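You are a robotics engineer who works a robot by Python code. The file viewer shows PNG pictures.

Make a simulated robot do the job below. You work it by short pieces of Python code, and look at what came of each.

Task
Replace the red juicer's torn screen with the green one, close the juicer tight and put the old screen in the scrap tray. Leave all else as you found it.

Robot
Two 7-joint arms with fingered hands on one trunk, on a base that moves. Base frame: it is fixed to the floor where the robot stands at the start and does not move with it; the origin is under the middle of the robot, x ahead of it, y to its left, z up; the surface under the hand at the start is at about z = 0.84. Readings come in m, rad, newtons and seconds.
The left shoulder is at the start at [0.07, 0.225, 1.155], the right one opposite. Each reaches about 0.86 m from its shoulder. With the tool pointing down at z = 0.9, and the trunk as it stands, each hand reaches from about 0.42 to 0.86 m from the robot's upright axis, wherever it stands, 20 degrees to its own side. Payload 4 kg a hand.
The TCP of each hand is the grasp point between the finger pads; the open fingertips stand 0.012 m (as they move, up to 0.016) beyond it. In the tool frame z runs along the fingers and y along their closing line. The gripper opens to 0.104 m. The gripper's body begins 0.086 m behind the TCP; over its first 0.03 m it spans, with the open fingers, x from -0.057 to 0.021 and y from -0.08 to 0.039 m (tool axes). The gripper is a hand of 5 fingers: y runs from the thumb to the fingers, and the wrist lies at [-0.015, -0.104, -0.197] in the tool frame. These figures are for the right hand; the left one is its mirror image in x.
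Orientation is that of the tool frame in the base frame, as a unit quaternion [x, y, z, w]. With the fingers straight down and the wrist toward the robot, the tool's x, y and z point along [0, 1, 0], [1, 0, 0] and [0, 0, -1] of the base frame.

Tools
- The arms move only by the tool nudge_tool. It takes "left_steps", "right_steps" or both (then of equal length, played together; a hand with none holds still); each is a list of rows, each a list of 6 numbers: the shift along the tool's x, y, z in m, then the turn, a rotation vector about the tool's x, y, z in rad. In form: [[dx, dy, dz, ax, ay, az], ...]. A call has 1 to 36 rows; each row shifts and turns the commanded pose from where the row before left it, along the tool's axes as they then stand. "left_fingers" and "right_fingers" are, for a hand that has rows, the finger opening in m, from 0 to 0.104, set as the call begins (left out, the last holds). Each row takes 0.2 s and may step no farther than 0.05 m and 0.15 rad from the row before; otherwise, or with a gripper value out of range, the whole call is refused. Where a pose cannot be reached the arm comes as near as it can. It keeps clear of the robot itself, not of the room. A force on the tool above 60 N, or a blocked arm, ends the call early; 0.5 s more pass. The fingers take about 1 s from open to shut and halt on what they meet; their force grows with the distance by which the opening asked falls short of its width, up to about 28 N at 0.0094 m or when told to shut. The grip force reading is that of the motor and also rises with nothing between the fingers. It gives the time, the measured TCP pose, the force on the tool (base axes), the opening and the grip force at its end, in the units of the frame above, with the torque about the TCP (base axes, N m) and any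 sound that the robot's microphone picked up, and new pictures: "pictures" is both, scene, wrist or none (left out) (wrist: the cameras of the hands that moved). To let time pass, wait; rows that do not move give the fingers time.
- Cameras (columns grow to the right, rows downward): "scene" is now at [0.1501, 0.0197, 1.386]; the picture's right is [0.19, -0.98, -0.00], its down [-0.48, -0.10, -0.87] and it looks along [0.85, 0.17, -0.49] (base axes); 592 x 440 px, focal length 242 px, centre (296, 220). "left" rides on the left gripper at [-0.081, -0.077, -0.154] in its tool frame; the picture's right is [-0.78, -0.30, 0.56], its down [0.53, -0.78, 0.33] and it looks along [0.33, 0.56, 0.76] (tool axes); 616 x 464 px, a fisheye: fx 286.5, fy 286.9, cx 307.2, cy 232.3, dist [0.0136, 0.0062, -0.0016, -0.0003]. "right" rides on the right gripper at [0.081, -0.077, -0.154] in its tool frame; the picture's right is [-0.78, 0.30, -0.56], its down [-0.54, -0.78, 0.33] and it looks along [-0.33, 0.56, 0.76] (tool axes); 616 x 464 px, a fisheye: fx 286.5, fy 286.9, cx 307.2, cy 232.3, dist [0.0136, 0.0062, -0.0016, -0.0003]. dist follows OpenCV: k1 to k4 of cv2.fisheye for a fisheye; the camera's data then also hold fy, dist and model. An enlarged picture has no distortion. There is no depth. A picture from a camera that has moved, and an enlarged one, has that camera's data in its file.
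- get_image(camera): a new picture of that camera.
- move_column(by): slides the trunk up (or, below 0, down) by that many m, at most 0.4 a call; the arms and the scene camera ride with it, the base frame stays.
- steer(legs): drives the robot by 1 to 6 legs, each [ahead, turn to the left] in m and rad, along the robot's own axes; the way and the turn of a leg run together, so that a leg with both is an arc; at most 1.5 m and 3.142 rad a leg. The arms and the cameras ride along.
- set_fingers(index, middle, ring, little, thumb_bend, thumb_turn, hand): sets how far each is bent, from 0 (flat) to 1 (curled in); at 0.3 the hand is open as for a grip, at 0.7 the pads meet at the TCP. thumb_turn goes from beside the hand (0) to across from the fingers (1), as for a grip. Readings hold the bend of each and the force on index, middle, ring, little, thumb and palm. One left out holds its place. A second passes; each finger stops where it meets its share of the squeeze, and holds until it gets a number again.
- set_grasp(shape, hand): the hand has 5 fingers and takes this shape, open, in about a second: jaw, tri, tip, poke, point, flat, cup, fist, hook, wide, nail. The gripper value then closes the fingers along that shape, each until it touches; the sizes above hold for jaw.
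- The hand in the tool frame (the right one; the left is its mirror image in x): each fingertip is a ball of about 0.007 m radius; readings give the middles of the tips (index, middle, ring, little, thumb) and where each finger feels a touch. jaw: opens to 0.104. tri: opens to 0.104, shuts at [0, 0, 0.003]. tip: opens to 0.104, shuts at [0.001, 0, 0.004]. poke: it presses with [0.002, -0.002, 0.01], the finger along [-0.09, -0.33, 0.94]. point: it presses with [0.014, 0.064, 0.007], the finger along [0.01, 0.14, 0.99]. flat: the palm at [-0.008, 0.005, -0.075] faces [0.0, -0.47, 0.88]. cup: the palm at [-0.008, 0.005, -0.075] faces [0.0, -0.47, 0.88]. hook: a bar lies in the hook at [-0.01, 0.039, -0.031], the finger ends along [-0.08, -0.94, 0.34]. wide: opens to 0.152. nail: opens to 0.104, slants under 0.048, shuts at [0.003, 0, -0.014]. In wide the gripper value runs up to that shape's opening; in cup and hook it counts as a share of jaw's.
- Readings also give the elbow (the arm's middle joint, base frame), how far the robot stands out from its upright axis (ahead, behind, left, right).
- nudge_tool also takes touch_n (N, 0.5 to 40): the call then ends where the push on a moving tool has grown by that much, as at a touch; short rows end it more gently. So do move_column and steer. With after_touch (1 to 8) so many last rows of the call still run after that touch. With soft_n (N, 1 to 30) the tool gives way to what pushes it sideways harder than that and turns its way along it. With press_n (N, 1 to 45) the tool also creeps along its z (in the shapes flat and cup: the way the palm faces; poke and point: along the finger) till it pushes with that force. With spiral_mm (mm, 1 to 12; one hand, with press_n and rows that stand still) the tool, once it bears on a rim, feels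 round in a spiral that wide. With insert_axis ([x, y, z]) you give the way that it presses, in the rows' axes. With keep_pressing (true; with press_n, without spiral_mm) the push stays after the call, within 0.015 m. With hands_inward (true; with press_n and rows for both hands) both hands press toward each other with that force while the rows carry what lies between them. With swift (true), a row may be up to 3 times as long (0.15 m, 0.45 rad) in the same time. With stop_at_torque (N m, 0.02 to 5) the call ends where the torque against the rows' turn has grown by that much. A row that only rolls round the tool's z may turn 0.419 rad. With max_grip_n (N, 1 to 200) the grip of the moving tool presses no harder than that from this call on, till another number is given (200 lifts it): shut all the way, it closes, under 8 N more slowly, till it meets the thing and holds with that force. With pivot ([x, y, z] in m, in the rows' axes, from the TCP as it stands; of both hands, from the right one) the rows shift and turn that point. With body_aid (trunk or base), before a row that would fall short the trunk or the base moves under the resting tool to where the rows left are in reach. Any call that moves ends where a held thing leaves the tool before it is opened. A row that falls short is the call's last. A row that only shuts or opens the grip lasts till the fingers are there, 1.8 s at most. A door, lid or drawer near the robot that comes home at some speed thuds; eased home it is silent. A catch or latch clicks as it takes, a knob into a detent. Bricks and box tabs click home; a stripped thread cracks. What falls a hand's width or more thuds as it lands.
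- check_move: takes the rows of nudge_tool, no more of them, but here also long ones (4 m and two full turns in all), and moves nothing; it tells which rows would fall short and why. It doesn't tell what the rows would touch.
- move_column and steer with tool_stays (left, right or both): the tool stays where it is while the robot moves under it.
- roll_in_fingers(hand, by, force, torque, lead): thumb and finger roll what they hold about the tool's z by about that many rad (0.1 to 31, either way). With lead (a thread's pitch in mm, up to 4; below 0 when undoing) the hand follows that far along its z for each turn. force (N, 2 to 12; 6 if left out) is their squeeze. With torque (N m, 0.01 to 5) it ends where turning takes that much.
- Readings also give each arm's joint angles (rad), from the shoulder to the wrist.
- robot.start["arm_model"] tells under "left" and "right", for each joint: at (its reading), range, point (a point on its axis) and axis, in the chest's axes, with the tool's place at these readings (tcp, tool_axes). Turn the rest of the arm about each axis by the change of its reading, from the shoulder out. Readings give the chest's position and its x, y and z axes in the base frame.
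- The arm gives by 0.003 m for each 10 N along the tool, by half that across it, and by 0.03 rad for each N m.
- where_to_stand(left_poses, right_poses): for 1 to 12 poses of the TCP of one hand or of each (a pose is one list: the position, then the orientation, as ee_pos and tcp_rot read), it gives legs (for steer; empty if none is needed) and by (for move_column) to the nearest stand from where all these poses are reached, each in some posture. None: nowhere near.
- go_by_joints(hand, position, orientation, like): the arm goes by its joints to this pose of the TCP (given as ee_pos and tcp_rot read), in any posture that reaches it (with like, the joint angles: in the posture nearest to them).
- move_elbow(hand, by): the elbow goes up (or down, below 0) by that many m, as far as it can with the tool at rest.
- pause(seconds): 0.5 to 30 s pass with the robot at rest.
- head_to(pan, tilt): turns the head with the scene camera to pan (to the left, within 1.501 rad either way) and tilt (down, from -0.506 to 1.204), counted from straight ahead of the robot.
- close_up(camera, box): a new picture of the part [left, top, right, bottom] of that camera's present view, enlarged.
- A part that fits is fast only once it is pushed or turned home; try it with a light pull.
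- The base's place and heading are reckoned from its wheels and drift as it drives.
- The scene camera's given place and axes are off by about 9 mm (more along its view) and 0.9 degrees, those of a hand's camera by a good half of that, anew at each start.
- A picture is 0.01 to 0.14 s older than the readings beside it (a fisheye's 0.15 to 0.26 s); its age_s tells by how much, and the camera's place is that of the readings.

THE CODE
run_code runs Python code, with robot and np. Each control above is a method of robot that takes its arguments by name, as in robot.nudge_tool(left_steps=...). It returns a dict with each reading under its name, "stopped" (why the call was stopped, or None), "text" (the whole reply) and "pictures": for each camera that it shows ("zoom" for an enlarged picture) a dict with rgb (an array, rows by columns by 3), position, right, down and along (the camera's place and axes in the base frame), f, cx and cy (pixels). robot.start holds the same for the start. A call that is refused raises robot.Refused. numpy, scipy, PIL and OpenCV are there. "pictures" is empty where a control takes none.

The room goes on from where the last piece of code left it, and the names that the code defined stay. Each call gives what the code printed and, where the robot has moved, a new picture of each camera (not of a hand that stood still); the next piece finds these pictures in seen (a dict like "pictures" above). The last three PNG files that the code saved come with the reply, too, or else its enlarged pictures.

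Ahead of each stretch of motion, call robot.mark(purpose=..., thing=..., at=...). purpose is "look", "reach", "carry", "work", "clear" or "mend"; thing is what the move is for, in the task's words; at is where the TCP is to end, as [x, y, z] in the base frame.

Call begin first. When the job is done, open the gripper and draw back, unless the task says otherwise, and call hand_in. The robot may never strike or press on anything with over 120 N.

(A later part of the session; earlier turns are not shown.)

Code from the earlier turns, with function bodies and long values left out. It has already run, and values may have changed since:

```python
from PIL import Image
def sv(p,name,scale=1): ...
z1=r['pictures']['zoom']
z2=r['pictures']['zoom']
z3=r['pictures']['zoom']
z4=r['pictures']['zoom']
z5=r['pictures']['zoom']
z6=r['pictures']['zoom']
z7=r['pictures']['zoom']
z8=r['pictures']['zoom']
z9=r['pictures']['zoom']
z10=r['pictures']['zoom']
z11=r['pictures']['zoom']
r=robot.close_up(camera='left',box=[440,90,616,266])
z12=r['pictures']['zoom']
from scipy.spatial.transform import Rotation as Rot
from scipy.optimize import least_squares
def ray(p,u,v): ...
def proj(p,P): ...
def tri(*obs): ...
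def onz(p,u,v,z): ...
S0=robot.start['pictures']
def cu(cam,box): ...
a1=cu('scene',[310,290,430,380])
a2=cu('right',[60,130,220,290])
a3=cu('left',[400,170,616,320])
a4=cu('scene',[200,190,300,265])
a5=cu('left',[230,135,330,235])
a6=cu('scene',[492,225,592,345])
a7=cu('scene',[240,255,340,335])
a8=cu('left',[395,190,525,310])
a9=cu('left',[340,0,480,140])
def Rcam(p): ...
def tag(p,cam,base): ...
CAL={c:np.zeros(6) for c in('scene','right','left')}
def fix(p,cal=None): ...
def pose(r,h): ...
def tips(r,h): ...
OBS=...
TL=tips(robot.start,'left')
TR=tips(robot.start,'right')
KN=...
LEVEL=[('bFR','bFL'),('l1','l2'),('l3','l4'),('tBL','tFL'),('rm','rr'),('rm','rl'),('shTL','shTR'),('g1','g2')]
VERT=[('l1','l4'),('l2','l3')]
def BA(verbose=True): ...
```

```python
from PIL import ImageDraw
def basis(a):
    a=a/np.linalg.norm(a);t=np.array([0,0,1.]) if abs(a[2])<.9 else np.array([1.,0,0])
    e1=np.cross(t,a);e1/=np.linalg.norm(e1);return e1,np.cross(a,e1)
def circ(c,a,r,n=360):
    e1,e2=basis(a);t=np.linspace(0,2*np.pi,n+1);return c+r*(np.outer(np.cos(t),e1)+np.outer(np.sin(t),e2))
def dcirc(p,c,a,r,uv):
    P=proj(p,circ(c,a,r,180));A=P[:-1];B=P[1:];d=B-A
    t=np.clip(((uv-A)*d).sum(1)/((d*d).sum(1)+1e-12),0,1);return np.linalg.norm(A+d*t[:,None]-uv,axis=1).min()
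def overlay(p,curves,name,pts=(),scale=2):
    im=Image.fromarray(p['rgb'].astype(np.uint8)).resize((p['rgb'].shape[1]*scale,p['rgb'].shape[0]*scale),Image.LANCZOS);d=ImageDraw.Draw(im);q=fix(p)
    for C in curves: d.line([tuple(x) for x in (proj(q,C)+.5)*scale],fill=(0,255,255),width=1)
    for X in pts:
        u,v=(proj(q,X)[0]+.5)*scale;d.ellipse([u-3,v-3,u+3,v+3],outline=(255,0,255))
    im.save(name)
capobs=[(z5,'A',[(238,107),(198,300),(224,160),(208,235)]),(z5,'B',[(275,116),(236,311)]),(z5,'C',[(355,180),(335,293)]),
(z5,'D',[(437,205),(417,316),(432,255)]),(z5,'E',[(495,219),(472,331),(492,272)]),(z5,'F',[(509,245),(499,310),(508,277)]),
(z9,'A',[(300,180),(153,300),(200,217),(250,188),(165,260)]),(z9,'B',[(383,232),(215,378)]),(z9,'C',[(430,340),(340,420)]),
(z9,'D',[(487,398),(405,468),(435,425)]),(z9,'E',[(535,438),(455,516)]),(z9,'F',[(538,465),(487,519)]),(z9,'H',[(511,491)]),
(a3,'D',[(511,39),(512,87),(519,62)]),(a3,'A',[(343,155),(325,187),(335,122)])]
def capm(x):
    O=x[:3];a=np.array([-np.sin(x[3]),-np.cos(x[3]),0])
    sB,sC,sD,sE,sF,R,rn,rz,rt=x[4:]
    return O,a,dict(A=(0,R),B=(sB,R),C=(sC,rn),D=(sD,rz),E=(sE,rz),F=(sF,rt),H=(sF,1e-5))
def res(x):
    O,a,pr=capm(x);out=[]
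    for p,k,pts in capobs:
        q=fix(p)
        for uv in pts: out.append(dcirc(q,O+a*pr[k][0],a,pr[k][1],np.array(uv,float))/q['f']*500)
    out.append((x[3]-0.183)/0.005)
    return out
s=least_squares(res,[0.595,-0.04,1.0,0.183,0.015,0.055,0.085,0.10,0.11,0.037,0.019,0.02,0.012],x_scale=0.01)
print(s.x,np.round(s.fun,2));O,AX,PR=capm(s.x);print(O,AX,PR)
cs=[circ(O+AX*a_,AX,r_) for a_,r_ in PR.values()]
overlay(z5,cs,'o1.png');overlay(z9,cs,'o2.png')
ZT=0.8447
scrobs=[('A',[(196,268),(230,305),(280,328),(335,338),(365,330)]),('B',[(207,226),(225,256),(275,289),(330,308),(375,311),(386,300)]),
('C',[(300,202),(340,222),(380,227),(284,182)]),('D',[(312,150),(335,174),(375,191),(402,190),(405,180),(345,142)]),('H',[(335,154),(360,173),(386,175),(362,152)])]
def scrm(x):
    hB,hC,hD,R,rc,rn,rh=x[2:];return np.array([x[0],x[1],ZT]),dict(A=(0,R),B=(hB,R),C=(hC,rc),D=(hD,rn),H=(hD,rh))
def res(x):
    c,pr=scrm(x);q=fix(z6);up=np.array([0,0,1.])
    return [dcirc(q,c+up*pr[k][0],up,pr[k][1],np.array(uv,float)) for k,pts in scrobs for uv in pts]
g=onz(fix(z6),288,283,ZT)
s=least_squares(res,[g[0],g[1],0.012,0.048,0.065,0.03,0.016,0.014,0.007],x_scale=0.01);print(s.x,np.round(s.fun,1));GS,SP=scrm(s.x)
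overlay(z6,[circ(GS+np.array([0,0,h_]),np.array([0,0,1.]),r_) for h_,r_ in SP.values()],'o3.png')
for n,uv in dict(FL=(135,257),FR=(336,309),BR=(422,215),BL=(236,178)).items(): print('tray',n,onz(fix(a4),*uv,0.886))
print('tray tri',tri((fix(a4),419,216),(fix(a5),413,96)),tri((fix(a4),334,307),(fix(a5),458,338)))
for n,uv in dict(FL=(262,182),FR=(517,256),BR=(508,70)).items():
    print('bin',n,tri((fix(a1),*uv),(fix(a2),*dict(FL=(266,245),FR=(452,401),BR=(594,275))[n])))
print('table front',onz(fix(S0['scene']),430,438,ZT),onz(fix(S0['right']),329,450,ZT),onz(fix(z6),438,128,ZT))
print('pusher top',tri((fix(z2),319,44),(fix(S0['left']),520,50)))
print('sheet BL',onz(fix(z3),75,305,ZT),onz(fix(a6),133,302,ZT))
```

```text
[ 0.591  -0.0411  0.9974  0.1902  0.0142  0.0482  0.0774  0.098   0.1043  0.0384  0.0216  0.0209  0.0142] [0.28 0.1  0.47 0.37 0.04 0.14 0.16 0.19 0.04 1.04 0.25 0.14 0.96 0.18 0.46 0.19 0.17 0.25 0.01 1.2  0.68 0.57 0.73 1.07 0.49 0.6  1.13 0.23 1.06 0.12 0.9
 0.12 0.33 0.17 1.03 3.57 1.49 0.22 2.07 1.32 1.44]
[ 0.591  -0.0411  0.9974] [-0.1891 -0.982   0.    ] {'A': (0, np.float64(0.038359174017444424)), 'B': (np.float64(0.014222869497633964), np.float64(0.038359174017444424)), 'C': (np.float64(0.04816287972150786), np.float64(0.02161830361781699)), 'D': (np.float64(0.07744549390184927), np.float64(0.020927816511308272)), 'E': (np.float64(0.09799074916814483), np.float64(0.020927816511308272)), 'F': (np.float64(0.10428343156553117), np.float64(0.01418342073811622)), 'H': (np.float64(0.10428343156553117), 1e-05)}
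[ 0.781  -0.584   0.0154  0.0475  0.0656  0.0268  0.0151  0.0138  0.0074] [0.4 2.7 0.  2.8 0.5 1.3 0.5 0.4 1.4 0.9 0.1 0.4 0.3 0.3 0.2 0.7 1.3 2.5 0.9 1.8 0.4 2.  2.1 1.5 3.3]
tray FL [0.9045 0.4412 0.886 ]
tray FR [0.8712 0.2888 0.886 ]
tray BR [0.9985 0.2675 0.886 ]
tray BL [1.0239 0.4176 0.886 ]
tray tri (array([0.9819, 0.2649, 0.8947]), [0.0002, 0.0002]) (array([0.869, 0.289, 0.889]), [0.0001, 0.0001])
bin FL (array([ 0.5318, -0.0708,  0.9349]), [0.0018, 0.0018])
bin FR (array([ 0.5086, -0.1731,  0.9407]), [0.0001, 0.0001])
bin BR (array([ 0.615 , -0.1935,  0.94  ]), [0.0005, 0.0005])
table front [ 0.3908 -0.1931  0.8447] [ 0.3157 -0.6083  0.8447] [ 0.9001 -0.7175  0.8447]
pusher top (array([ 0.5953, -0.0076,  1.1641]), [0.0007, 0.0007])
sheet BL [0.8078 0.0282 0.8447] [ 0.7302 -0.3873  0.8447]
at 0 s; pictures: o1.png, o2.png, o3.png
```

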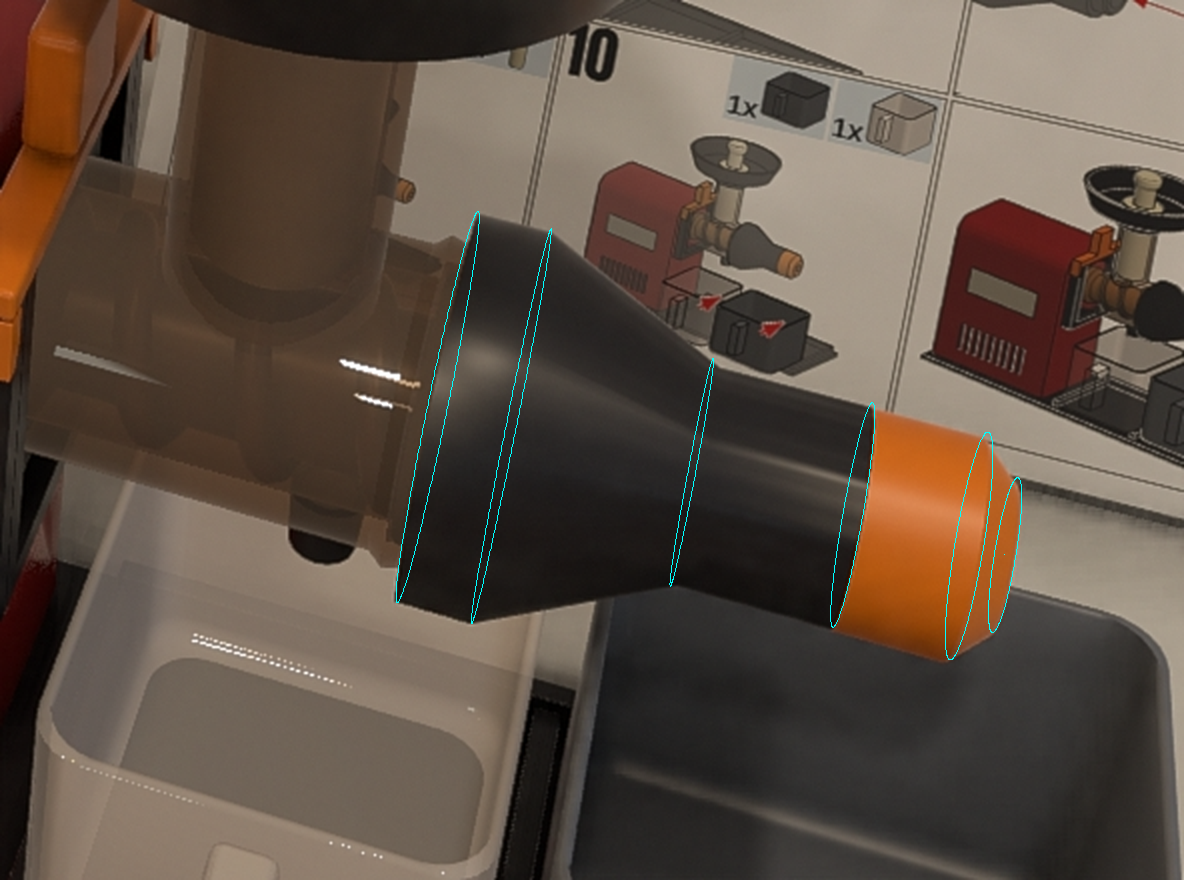

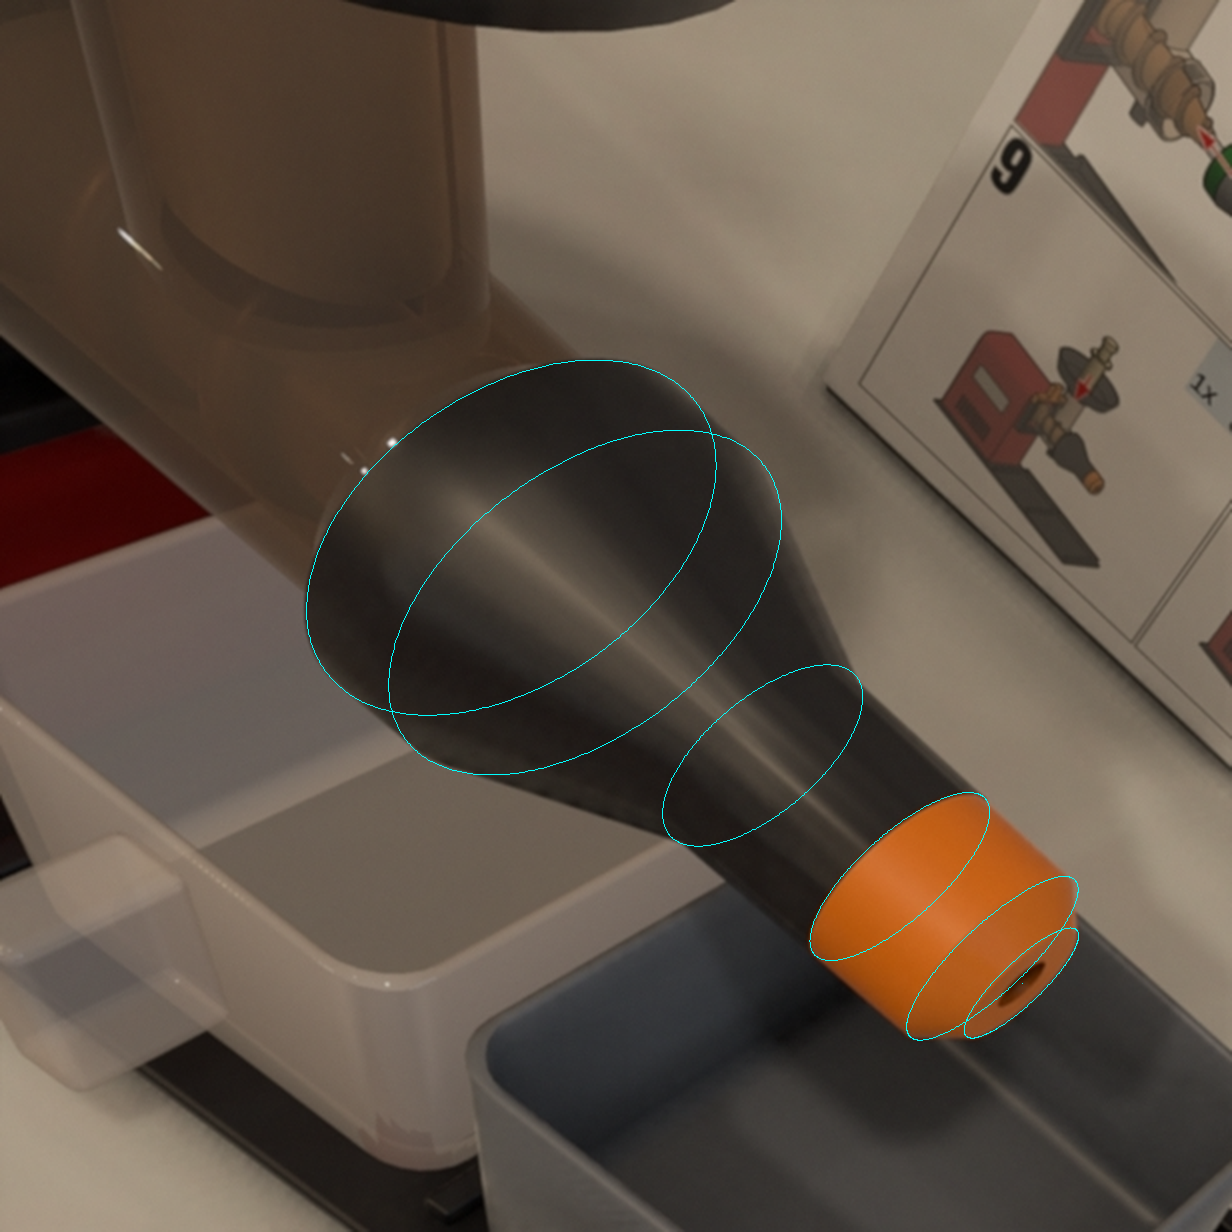

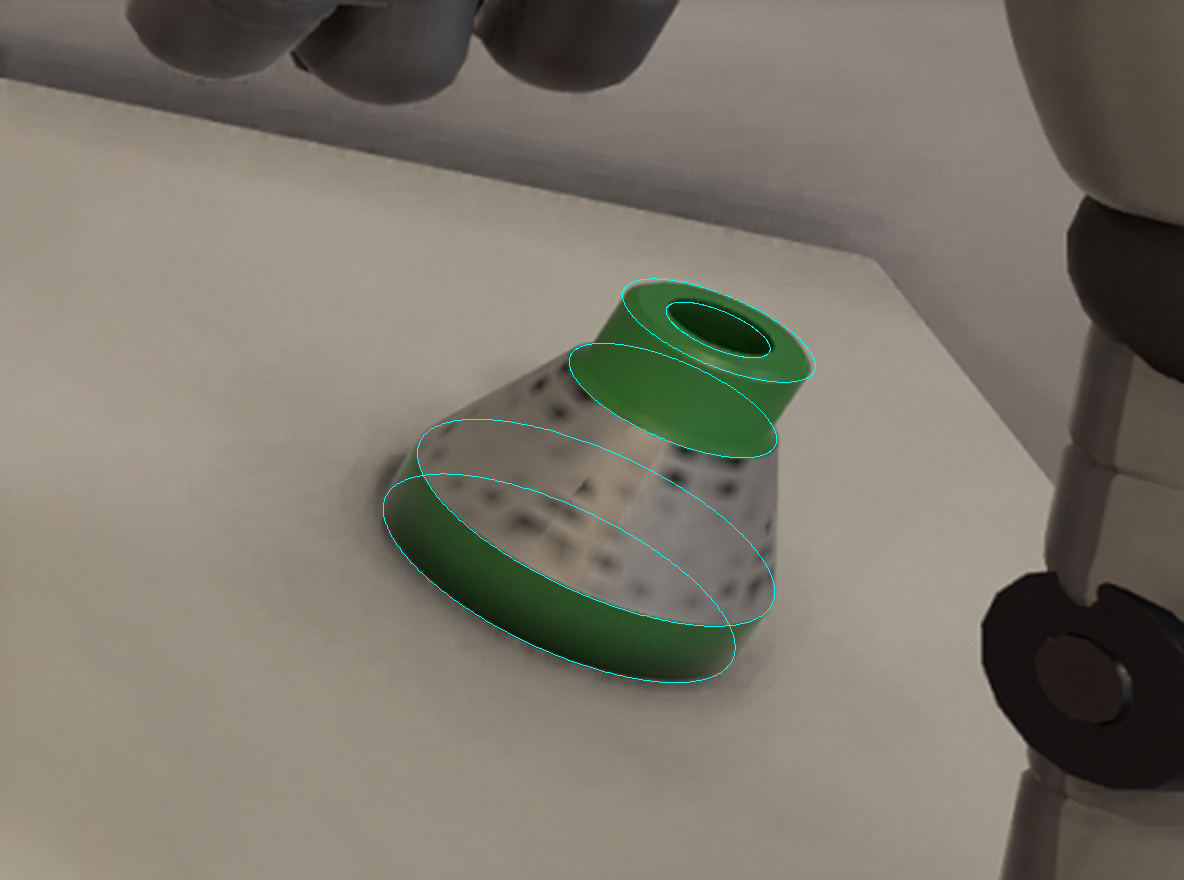

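```python
AM=robot.start['arm_model']
def fk(h,q,full=False):
    m=AM[h];T=np.eye(4);pts=[];axs=[]
    for i in range(7):
        ax=np.array(m['axis'][i]);ax=ax/np.linalg.norm(ax);pt=np.array(m['point'][i])
        pts.append(T[:3,:3]@pt+T[:3,3]);axs.append(T[:3,:3]@ax)
        R=Rot.from_rotvec(ax*(q[i]-m['at'][i])).as_matrix();E=np.eye(4);E[:3,:3]=R;E[:3,3]=pt-R@pt;T=T@E
    p=T[:3,:3]@np.array(m['tcp'])+T[:3,3];R=T[:3,:3]@np.array(m['tool_axes']).T
    return (p,R,np.array(pts),np.array(axs)) if full else (p,R)
def ik(h,p,R,q0,n=60,mar=0.03):
    q=np.array(q0,float);rg=np.array(AM[h]['range']);lo=rg[:,0]+mar;hi=rg[:,1]-mar;q=np.clip(q,lo,hi)
    for it in range(n):
        pp,RR,pts,axs=fk(h,q,True);e=np.r_[p-pp,0.3*Rot.from_matrix(R@RR.T).as_rotvec()]
        if np.linalg.norm(e)<2e-4:break
        J=np.vstack([np.cross(axs,pp-pts).T,0.3*axs.T]);act=np.ones(7)
        for k in range(3):
            Ja=J*act;dq=Ja.T@np.linalg.solve(Ja@Ja.T+1e-4*np.eye(6),e)
            bad=((q<=lo+1e-6)&(dq<0))|((q>=hi-1e-6)&(dq>0))
            if not bad.any():break
            act[bad]=0
        dq*=min(1,0.3/(np.abs(dq).max()+1e-9));q=np.clip(q+dq,lo,hi)
    return q,np.linalg.norm(e)
def tochest(p,R,b):
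    Rb=Rot.from_euler('z',b[2]).as_matrix();return Rb.T@(p-np.array([b[0],b[1],b[3]])),Rb.T@R
UP=np.array([0,0,1.])
def Rax(phi,a=None):
    a=AX if a is None else a
    f=np.cross(UP,a);f/=np.linalg.norm(f);u=np.cross(a,f)
    w=u*np.cos(phi)-f*np.sin(phi);y=-w;z=-a
    return np.stack([np.cross(y,z),y,z],1)
def Rdown(yaw,tilt=0):
    return Rot.from_euler('z',yaw).as_matrix()@Rot.from_euler('y',-tilt).as_matrix()@np.array([[0,1,0],[1,0,0],[0,0,-1.]])
print(Rax(np.pi/2))
qR=robot.start['right_joint angles'];qL=robot.start['left_joint angles']
for b in [(0,0,0,1.154),(0.12,0,0,1.154),(0.12,0,0,1.25),(0.12,0,-0.19,1.154)]:
    print('base',b)
    q0,e=ik('right',*tochest(O+AX*0.063,Rax(0.5),b),qR,200)
    for sg in(1,-1):
        q=q0
        for k in range(0,16):
            phi=0.5+sg*k*0.2;q2,e=ik('right',*tochest(O+AX*0.063,Rax(phi),b),q)
            if e>1e-3:break
            q=q2;last=phi
        print('  ',round(np.degrees(last)),q,fk('right',q,True)[2][3]+[b[0],b[1],b[3]])
    for t in(0,0.2):
        q,e=ik('right',*tochest(GS+UP*0.057,Rdown(-0.5,t),b),qR,200);print('  screen',t,round(e,4),q)
        q,e=ik('left',*tochest(np.array([0.925,0.345,0.91]),Rdown(0.15,t),b),qL,200);print('  tray',t,round(e,4),q)
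def PQ(p,R): return list(map(float,p))+list(map(float,Rot.from_matrix(R).as_quat()))
r=robot.where_to_stand(left_poses=[PQ([0.925,0.345,0.91],Rdown(0.15,0))],right_poses=[PQ(GS+UP*0.057,Rdown(-0.5,0)),PQ(O+AX*.063,Rax(0)),PQ(O+AX*.063,Rax(1.5))]);print(r['text'])
for uv in [(221,390),(100,325),(185,350)]: print('base rim',onz(fix(S0['right']),uv[0]/2 if uv[0]>200 else uv[0]/2,uv[1],0.2))
```

```text
[[ 0.      0.982   0.1891]
 [-0.     -0.1891  0.982 ]
 [ 1.     -0.     -0.    ]]
base (0, 0, 0, 1.154)
Traceback (most recent call last):
  File "code11", line 45, in <module>
    print('  ',round(np.degrees(last)),q,fk('right',q,True)[2][3]+[b[0],b[1],b[3]])
                                ^^^^
NameError: name 'last' is not defined
at 0 s; pictures: none, as the robot has not moved
```

```python
rng=np.random.default_rng(0)
def iks(h,p,R,N=40):
    rg=np.array(AM[h]['range']);out=[]
    for i in range(N):
        q,e=ik(h,p,R,rng.uniform(rg[:,0],rg[:,1]),80)
        if e<5e-4: out.append(q)
    return out
b=(0,0,0,1.154)
print(ik('right',*tochest(O+AX*0.063,Rax(0.5),b),qR,200))
for phi in(-1,-.5,0,.5,1,1.5,2):
    S=iks('right',*tochest(O+AX*0.063,Rax(phi),b),25);print(phi,len(S))
    for q in sorted(S,key=lambda q:np.linalg.norm(q-qR))[:4]: print('   ',q,fk('right',q,True)[2][3]+[0,0,1.154])
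r=robot.where_to_stand(left_poses=[[0.925,0.345,0.91]+list(Rot.from_matrix(Rdown(0.15,0)).as_quat())],right_poses=[list(p)+list(Rot.from_matrix(R).as_quat()) for p,R in [(GS+UP*0.057,Rdown(-0.5,0)),(O+AX*.063,Rax(0)),(O+AX*.063,Rax(1.5))]]);print(r['text'])
```

```text
(array([-1.1219,  2.2645,  0.7643,  1.8618,  2.8323, -0.1833,  1.3402]), np.float64(0.009183181799985408))
-1 6
    [ 1.1708  0.6482 -1.0928  1.1175 -0.714   1.5831 -0.4174] [ 0.3255 -0.4101  1.056 ]
    [ 1.0276  0.5599 -0.7646  1.1176 -0.9476  1.6986 -0.3118] [ 0.3229 -0.3885  1.0182]
    [ 0.9195  0.419  -0.4283  1.1176 -1.2084  1.8579 -0.2246] [ 0.3232 -0.3517  0.9838]
    [ 1.6702  0.6418 -2.0824  1.1182 -0.0174  1.4296 -0.8125] [ 0.3441 -0.4086  1.1716]
-0.5 14
    [ 0.9013  0.5849 -0.5734  1.3893  1.8519 -1.5917  2.6095] [ 0.3006 -0.3982  0.9928]
    [ 0.8416  0.4887 -0.4049  1.3894  1.7215 -1.7047  2.6343] [ 0.3021 -0.373   0.9713]
    [ 1.1695  0.7741 -1.1022  1.389   2.2116 -1.3244  2.4763] [ 0.302  -0.4429  1.0654]
    [ 0.7798  0.256  -0.0772  1.3902  1.4287 -1.9587  2.6356] [ 0.3087 -0.3071  0.9409]
0 18
    [ 0.6566  0.2639 -0.0521  1.6434  1.2264 -1.7976  2.2981] [ 0.2802 -0.3101  0.9138]
    [ 0.6567  0.1582  0.0528  1.6434  1.1159 -1.9009  2.2528] [ 0.2844 -0.278   0.9084]
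    [ 0.662   0.0956  0.1143  1.6434  1.046  -1.9596  2.2193] [ 0.2872 -0.2588  0.9074]
    [ 0.6634  0.0842  0.1256  1.6434  1.0327 -1.9702  2.2126] [ 0.2878 -0.2553  0.9074]
0.5 17
    [ 0.6307  0.7028 -0.4754  1.8373  1.3701 -1.0913  2.1005] [ 0.2361 -0.4313  0.9565]
    [ 0.5033  0.1866  0.0315  1.8373  1.0087 -1.6135  1.8893] [ 0.2437 -0.2869  0.8798]
    [-1.1219  2.2898  0.7239  1.8375  0.0586  0.1919 -2.1652] [ 0.2811 -0.4645  1.2393]
    [-1.1219  2.2899  0.7237  1.8375  0.0601  0.192  -2.1667] [ 0.2811 -0.4645  1.2393]
1 13
    [ 0.4651  0.7097 -0.4415  1.929   1.1722 -0.752   1.7708] [ 0.2007 -0.4336  0.9335]
    [ 0.3519  0.086   0.1043  1.9292  0.9273 -1.3416  1.3904] [ 0.2017 -0.2555  0.8525]
    [ 0.8095  0.9808 -0.9725  1.9291  1.192  -0.4042  2.029 ] [ 0.2204 -0.49    1.0262]
    [ 0.854   0.9964 -1.0316  1.9289  1.184  -0.3758  2.0587] [ 0.2225 -0.4927  1.0346]
1.5 14
    [ 0.2367  0.2824 -0.059   1.8928  1.2015 -0.7879  0.9071] [ 0.1636 -0.3159  0.8504]
    [ 0.5806  0.9036 -0.8224  1.8928  0.9048 -0.1046  1.7395] [ 0.1995 -0.4752  0.9813]
    [ 0.6481  0.938  -0.9179  1.8926  0.4257 -0.0684  2.2578] [ 0.205  -0.4817  0.9957]
    [ 1.2605  1.0303 -1.7083  1.8927  1.8724  0.3366  1.0688] [ 0.2468 -0.4978  1.0945]
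2 12
    [ 0.3294  0.6213 -0.4583  1.7392  2.5613 -0.3056 -0.5723] [ 0.1752 -0.4099  0.9012]
    [ 0.632   0.8778 -0.9767  1.7392  0.8097  0.3542  1.4149] [ 0.2109 -0.4683  0.9804]
    [ 0.3732 -0.3634  0.5501  1.7395  1.2512 -1.3208 -0.1138] [ 0.1995 -0.1175  0.8697]
    [ 1.0196  0.9586 -1.512   1.7391  1.2802  0.5835  1.1232] [ 0.2459 -0.4836  1.0473]
legs: [[0.0, 0.244], [0.3092, 0.0], [0.0, -0.244]]
by: 0.1
at 0 s; pictures: scene
```

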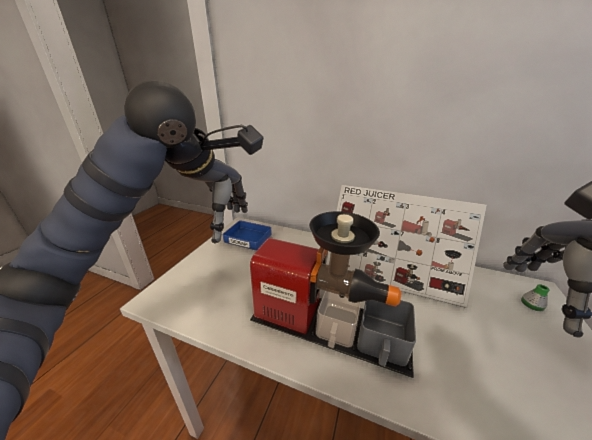

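```python
def PQ(p,R): return list(map(float,p))+list(map(float,Rot.from_matrix(R).as_quat()))
def elb(h,q,b):
    return Rot.from_euler('z',b[2]).as_matrix()@fk(h,q,True)[2][3]+[b[0],b[1],b[3]]
for b in [(0.12,0,0,1.154),(0.15,0,0,1.154),(0.15,0,0,1.22)]:
    print('base',b)
    q0,e=ik('right',*tochest(O+AX*0.063,Rax(0.0),b),[1.0,0.9,-1.0,1.8,1.7,-1.1,2.3],200)
    print('  0',q0,e,elb('right',q0,b))
    for sg in(1,-1):
        q=q0;last=0
        for k in range(1,14):
            phi=sg*k*0.2;q2,e=ik('right',*tochest(O+AX*0.063,Rax(phi),b),q)
            if e>1e-3:break
            q=q2;last=phi
            if k%4==0:print('  ',round(np.degrees(last)),q,elb('right',q,b))
        print('  end',round(np.degrees(last)),q,elb('right',q,b))
    for yaw in(-0.5,0,0.5):
        q,e=ik('right',*tochest(GS+UP*0.057,Rdown(yaw,0),b),q0,200);print('  screen',yaw,round(e,4),q,elb('right',q,b))
    for t in(0,0.2,0.4):
        q,e=ik('left',*tochest(np.array([0.915,0.345,0.91]),Rdown(0.15,t),b),qL,200);print('  tray',t,round(e,4),q,elb('left',q,b))
b1=cu('right',[0,300,160,460]);b2=cu('left',[470,330,616,464])
```

```text
base (0.12, 0, 0, 1.154)
  0 [ 0.8542  1.1313 -0.9055  2.1201  1.8356 -0.9227  2.4931] 1.916225752536639e-06 [ 0.3145 -0.5169  1.0619]
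   46 [ 0.6512  1.235  -0.924   2.3304  0.9765 -0.4569  2.4905] [ 0.2744 -0.5313  1.063 ]
   92 [ 0.0632  0.9903 -0.5012  2.2615 -0.1039 -0.1152  2.5174] [ 0.2192 -0.4957  0.9666]
   138 [-0.0537  0.5373 -0.2082  1.9743 -0.4835  0.5661  2.0336] [ 0.194  -0.3904  0.8679]
  end 149 [-0.0165  0.4641 -0.17    1.8919 -0.5133  0.7455  1.8942] [ 0.2046 -0.3697  0.8573]
   -46 [ 0.9227  0.9764 -0.9413  1.7979  2.3166 -1.2914  2.7786] [ 0.3549 -0.4894  1.0439]
  end -80 [ 1.0313  0.9275 -1.1835  1.5943  2.7311 -1.4031  2.972 ] [ 0.3762 -0.4779  1.0513]
  screen -0.5 0.0 [ 1.2015  0.9855 -1.0525  0.9224  1.0218 -1.0155  0.4496] [ 0.3768 -0.4905  1.0923]
  screen 0 0.0001 [ 1.1941  0.9283 -0.8803  0.685   1.3674 -1.0249 -0.3937] [ 0.3898 -0.48    1.0887]
  screen 0.5 0.0227 [ 1.2575  0.7672 -0.4114  0.3649  1.1814 -1.3436 -1.1414] [ 0.4267 -0.4483  1.0966]
  tray 0 0.0001 [ 1.3451  0.3539 -0.8278  0.4518  0.7833 -1.0062  0.1652] [0.4996 0.3256 1.0969]
  tray 0.2 0.0 [ 1.1644  0.5129 -0.8231  0.8618  0.6509 -0.9152  0.4011] [0.466  0.3742 1.0501]
  tray 0.4 0.0 [ 1.0338  0.5927 -0.8112  1.0641  0.4523 -0.7648  0.6073] [0.439  0.3974 1.0218]
base (0.15, 0, 0, 1.154)
  0 [ 0.8175  1.2069 -0.9039  2.2262  1.8268 -0.868   2.5246] 3.7927387820757894e-05 [ 0.3246 -0.5278  1.0728]
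   46 [ 0.5939  1.3061 -0.921   2.4256  0.8383 -0.4293  2.6247] [ 0.2867 -0.5393  1.0766]
   92 [-0.0745  1.016  -0.4312  2.3451 -0.3505 -0.1272  2.7268] [ 0.2245 -0.5011  0.9724]
   138 [-0.1745  0.431  -0.087   2.0601 -0.6956  0.6314  2.192 ] [ 0.1872 -0.3613  0.8547]
  end 149 [-0.1284  0.3526 -0.0466  1.9812 -0.696   0.8129  2.0303] [ 0.1999 -0.3381  0.8441]
   -46 [ 0.8795  1.0498 -0.9348  1.9164  2.3292 -1.2339  2.788 ] [ 0.3646 -0.5032  1.0497]
  end -80 [ 0.9832  0.9982 -1.1663  1.7216  2.7311 -1.3469  2.972 ] [ 0.3858 -0.4924  1.053 ]
  screen -0.5 0.0 [ 1.1098  1.0927 -0.9961  1.1024  1.0109 -1.0402  0.5201] [ 0.3739 -0.5103  1.0897]
  screen 0 0.0 [ 1.0769  1.0535 -0.8399  0.9065  1.3785 -1.0236 -0.2922] [ 0.3812 -0.5044  1.0824]
  screen 0.5 0.0001 [ 1.3215  0.822  -0.7607  0.2873  1.518  -1.2996 -1.1885] [ 0.4508 -0.4574  1.1103]
  tray 0 0.0 [ 1.2229  0.5036 -0.8277  0.8155  0.7609 -1.124   0.3192] [0.5029 0.3714 1.0659]
  tray 0.2 0.0001 [ 1.0836  0.6115 -0.813   1.084   0.6298 -0.9877  0.4941] [0.4724 0.4026 1.0358]
  tray 0.4 0.0 [ 0.9595  0.6767 -0.7961  1.2471  0.4263 -0.8295  0.6812] [0.4459 0.4206 1.0127]
base (0.15, 0, 0, 1.22)
  0 [ 0.6853  1.1772 -0.9702  2.1638  1.7563 -0.7653  2.3985] 2.9976506324718422e-05 [ 0.3183 -0.5234  1.1175]
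   46 [ 0.3836  1.2234 -0.9065  2.3204  0.6635 -0.3334  2.5934] [ 0.2788 -0.5299  1.1069]
   92 [-0.1909  0.853  -0.4061  2.1863 -0.2428  0.0405  2.4396] [ 0.1955 -0.4684  0.9977]
   138 [-0.1899  0.4384 -0.1666  1.8752 -0.5047  0.7511  1.9089] [ 0.1825 -0.3621  0.9216]
  end 149 [-0.1403  0.3854 -0.1384  1.7931 -0.526   0.921   1.7693] [ 0.1965 -0.3465  0.9136]
   -46 [ 0.7727  1.019  -0.9864  1.847   2.2758 -1.1968  2.6444] [ 0.3583 -0.4973  1.0938]
   -92 [ 0.8132  0.9022 -1.1364  1.5612  2.74   -1.432   2.972 ] [ 0.3845 -0.4727  1.0759]
  end -92 [ 0.8132  0.9022 -1.1364  1.5612  2.74   -1.432   2.972 ] [ 0.3845 -0.4727  1.0759]
  screen -0.5 0.0001 [ 1.0147  1.0523 -1.0338  1.0329  1.0013 -0.8943  0.5474] [ 0.3767 -0.5031  1.1346]
  screen 0 0.0 [ 0.9841  1.0048 -0.8618  0.8223  1.4335 -0.891  -0.3632] [ 0.385  -0.4954  1.1259]
  screen 0.5 0.0435 [ 1.208   0.7705 -0.5809  0.2199  1.4251 -1.2214 -1.2876] [ 0.4542 -0.447   1.149 ]
  tray 0 0.0001 [ 1.1434  0.4701 -0.84    0.7317  0.7491 -0.9863  0.3092] [0.4993 0.3613 1.1075]
  tray 0.2 0.0 [ 1.0034  0.5779 -0.8345  0.9988  0.5891 -0.8477  0.5146] [0.467  0.3929 1.0785]
  tray 0.4 0.0 [ 0.8795  0.633  -0.8127  1.1478  0.3365 -0.6927  0.7401] [0.4402 0.4086 1.0556]
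at 0 s; pictures: 025_zoom.png, 026_zoom.png
```

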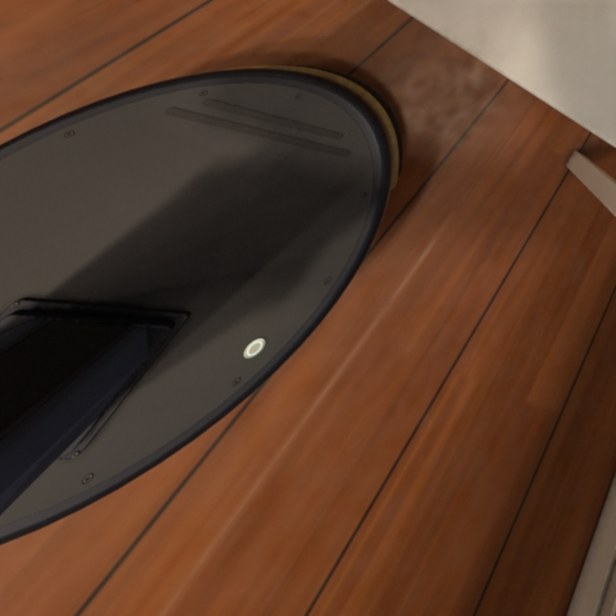

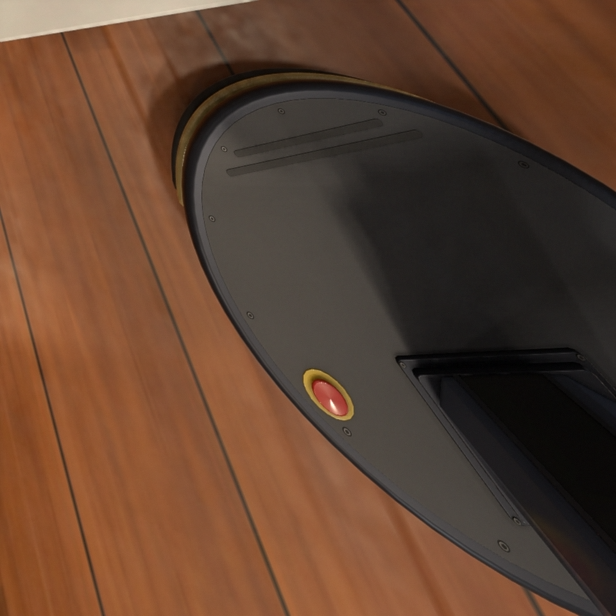

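```python
robot.mark(purpose='reach',thing="red juicer's end cap",at=[0.60,-0.277,1.148])
r=robot.steer(legs=[[0.14,0.0]]);print(r['stopped'],r['robot x, y, heading'])
r=robot.head_to(pan=-0.3,tilt=0.72);print(r['text']);ST=r
def grab(cam):
    p=robot.get_image(camera=cam)['pictures'][cam];return tag(p,cam,p)
def zoom(base,box):
    return tag(cu(base['cam'],box),base['cam'],base)
def zat(base,X,half):
    u,v=proj(fix(base),X)[0];H,W=base['rgb'].shape[:2];hv=half*(440/592 if base['cam']=='scene' else 1)
    return zoom(base,[max(0,u-half),max(0,v-hv),min(W,u+half),min(H,v+hv)])
S1={c:grab(c) for c in('scene','right','left')}
```

```text
None [0.1361, 0.0007, 0.001]
time: 3.0
left_ee_pos: [0.6696, 0.2114, 1.1662]
left_tcp_rot: [0.707, 0.707, 0.0, 0.0]
left_wrist_force: [-0.5, -0.4, 0.1]
left_moment: [-0.03, -0.02, -0.02]
left_width: 0.1036
left_grasp_force: 0.0
left_shape: jaw
left_bend: [0.3, 0.3, 0.3, 0.3, 0.3, 0.97]
left_finger forces: [0.0, 0.0, 0.0, 0.0, 0.0, 0.0]
left_fingertips: [[-0.0066, 0.0576, 0.0033], [0.0111, 0.0588, 0.0041], [0.0279, 0.0597, 0.0006], [0.0422, 0.0572, -0.019], [0.0001, -0.0585, 0.0026]]
left_joint angles: [1.45, 0.672, -0.689, 1.862, 1.063, -2.011, 0.81]
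left_elbow: [0.4717, 0.4209, 1.1416]
right_ee_pos: [0.5956, -0.275, 1.1473]
right_tcp_rot: [0.707, 0.707, 0.0, -0.001]
right_wrist_force: [-0.6, 0.7, 0.2]
right_moment: [0.0, 0.0, 0.01]
right_width: 0.1039
right_grasp_force: 0.0
right_shape: jaw
right_bend: [0.3, 0.3, 0.3, 0.3, 0.3, 0.97]
right_finger forces: [0.0, 0.0, 0.1, 0.0, 0.0, 0.1]
right_fingertips: [[0.0062, 0.0584, 0.0027], [-0.0114, 0.0592, 0.0036], [-0.0282, 0.0594, -0.0001], [-0.0429, 0.0583, -0.0193], [-0.0005, -0.0587, 0.0028]]
right_joint angles: [-0.096, 2.239, 0.447, 2.115, 1.819, -0.995, 0.859]
right_elbow: [0.2429, -0.4794, 1.3657]
trunk travel left (down, up): [-0.65, 0.29]
robot x, y, heading: [0.136, 0.0007, 0.001]
stands out: [0.61, 0.27, 0.501, 0.56]
chest position: [0.1347, 0.0012, 1.1541]
chest axes: [[1.0, 0.0005, 0.0], [-0.0005, 1.0, 0.0], [0.0, 0.0, 1.0]]
head pan, tilt: [-0.3, 0.719]
at 3 s; pictures: scene, right, left
```

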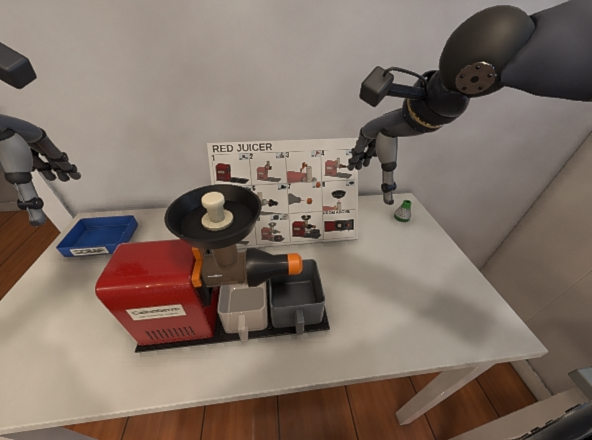

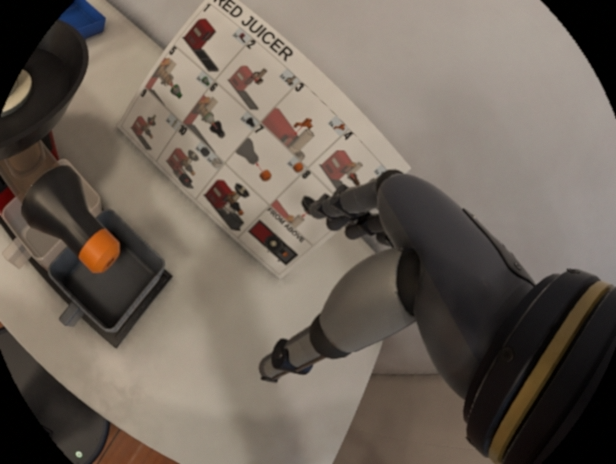

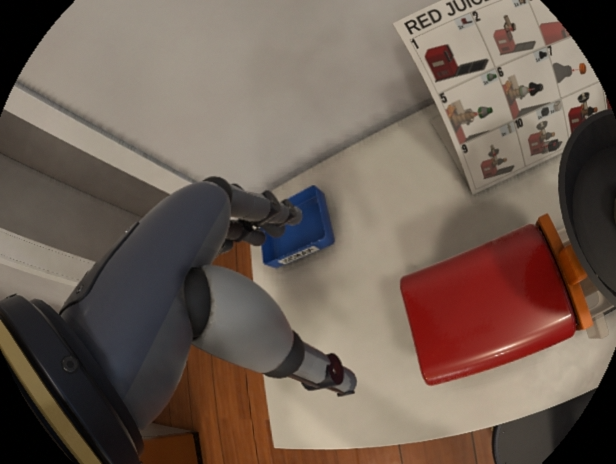

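```python
c1=zoom(S1['scene'],[200,135,365,255]);c2=zoom(S1['scene'],[225,245,345,345]);c3=zoom(S1['scene'],[115,285,225,360])
```

```text
at 3 s; pictures: 033_zoom.png, 034_zoom.png, 035_zoom.png
```

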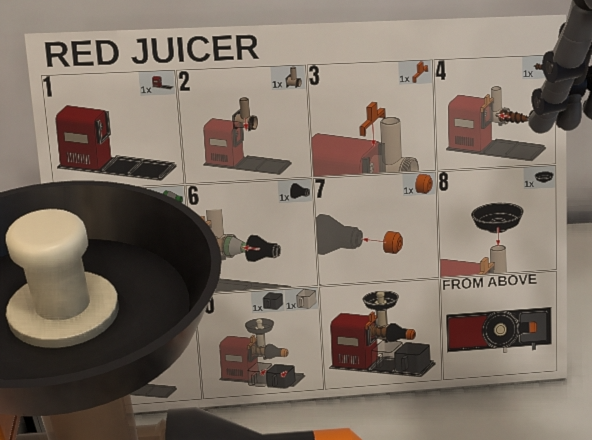

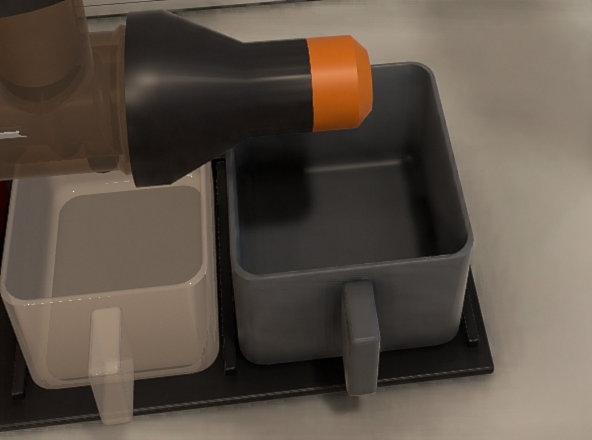

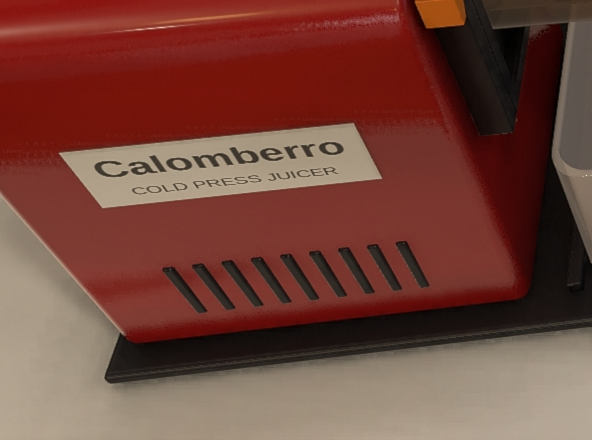

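```python
c4=zoom(S1['right'],[10,160,200,350]);c5=zoom(S1['right'],[115,0,415,300]);c6=zoom(S1['left'],[385,5,585,205])
```

```text
at 3 s; pictures: 036_zoom.png, 037_zoom.png, 038_zoom.png
```

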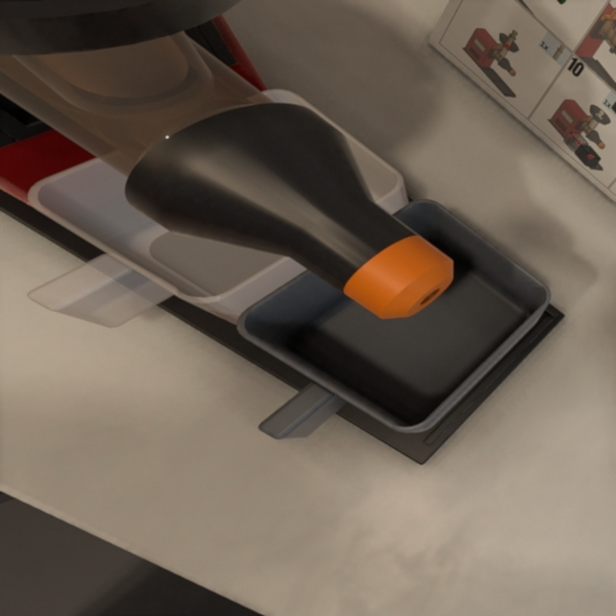

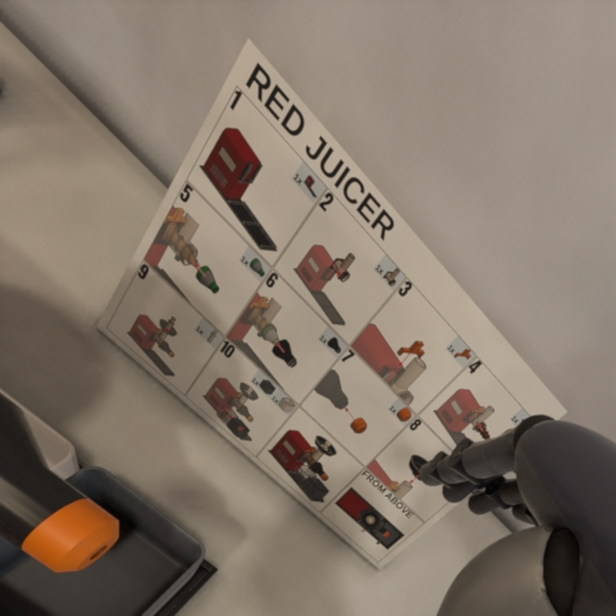

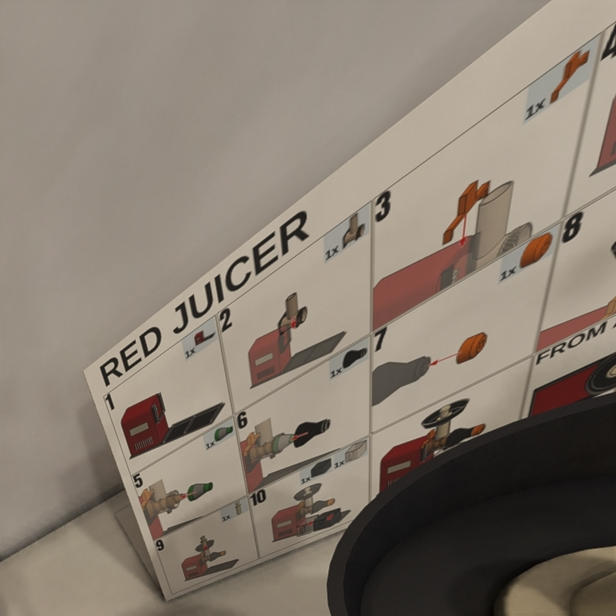

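```python
c7=zoom(S1['scene'],[335,150,435,225]);c8=zoom(S1['scene'],[10,150,150,262]);c9=zoom(S1['left'],[245,175,345,275])
```

```text
at 3 s; pictures: 039_zoom.png, 040_zoom.png, 041_zoom.png
```

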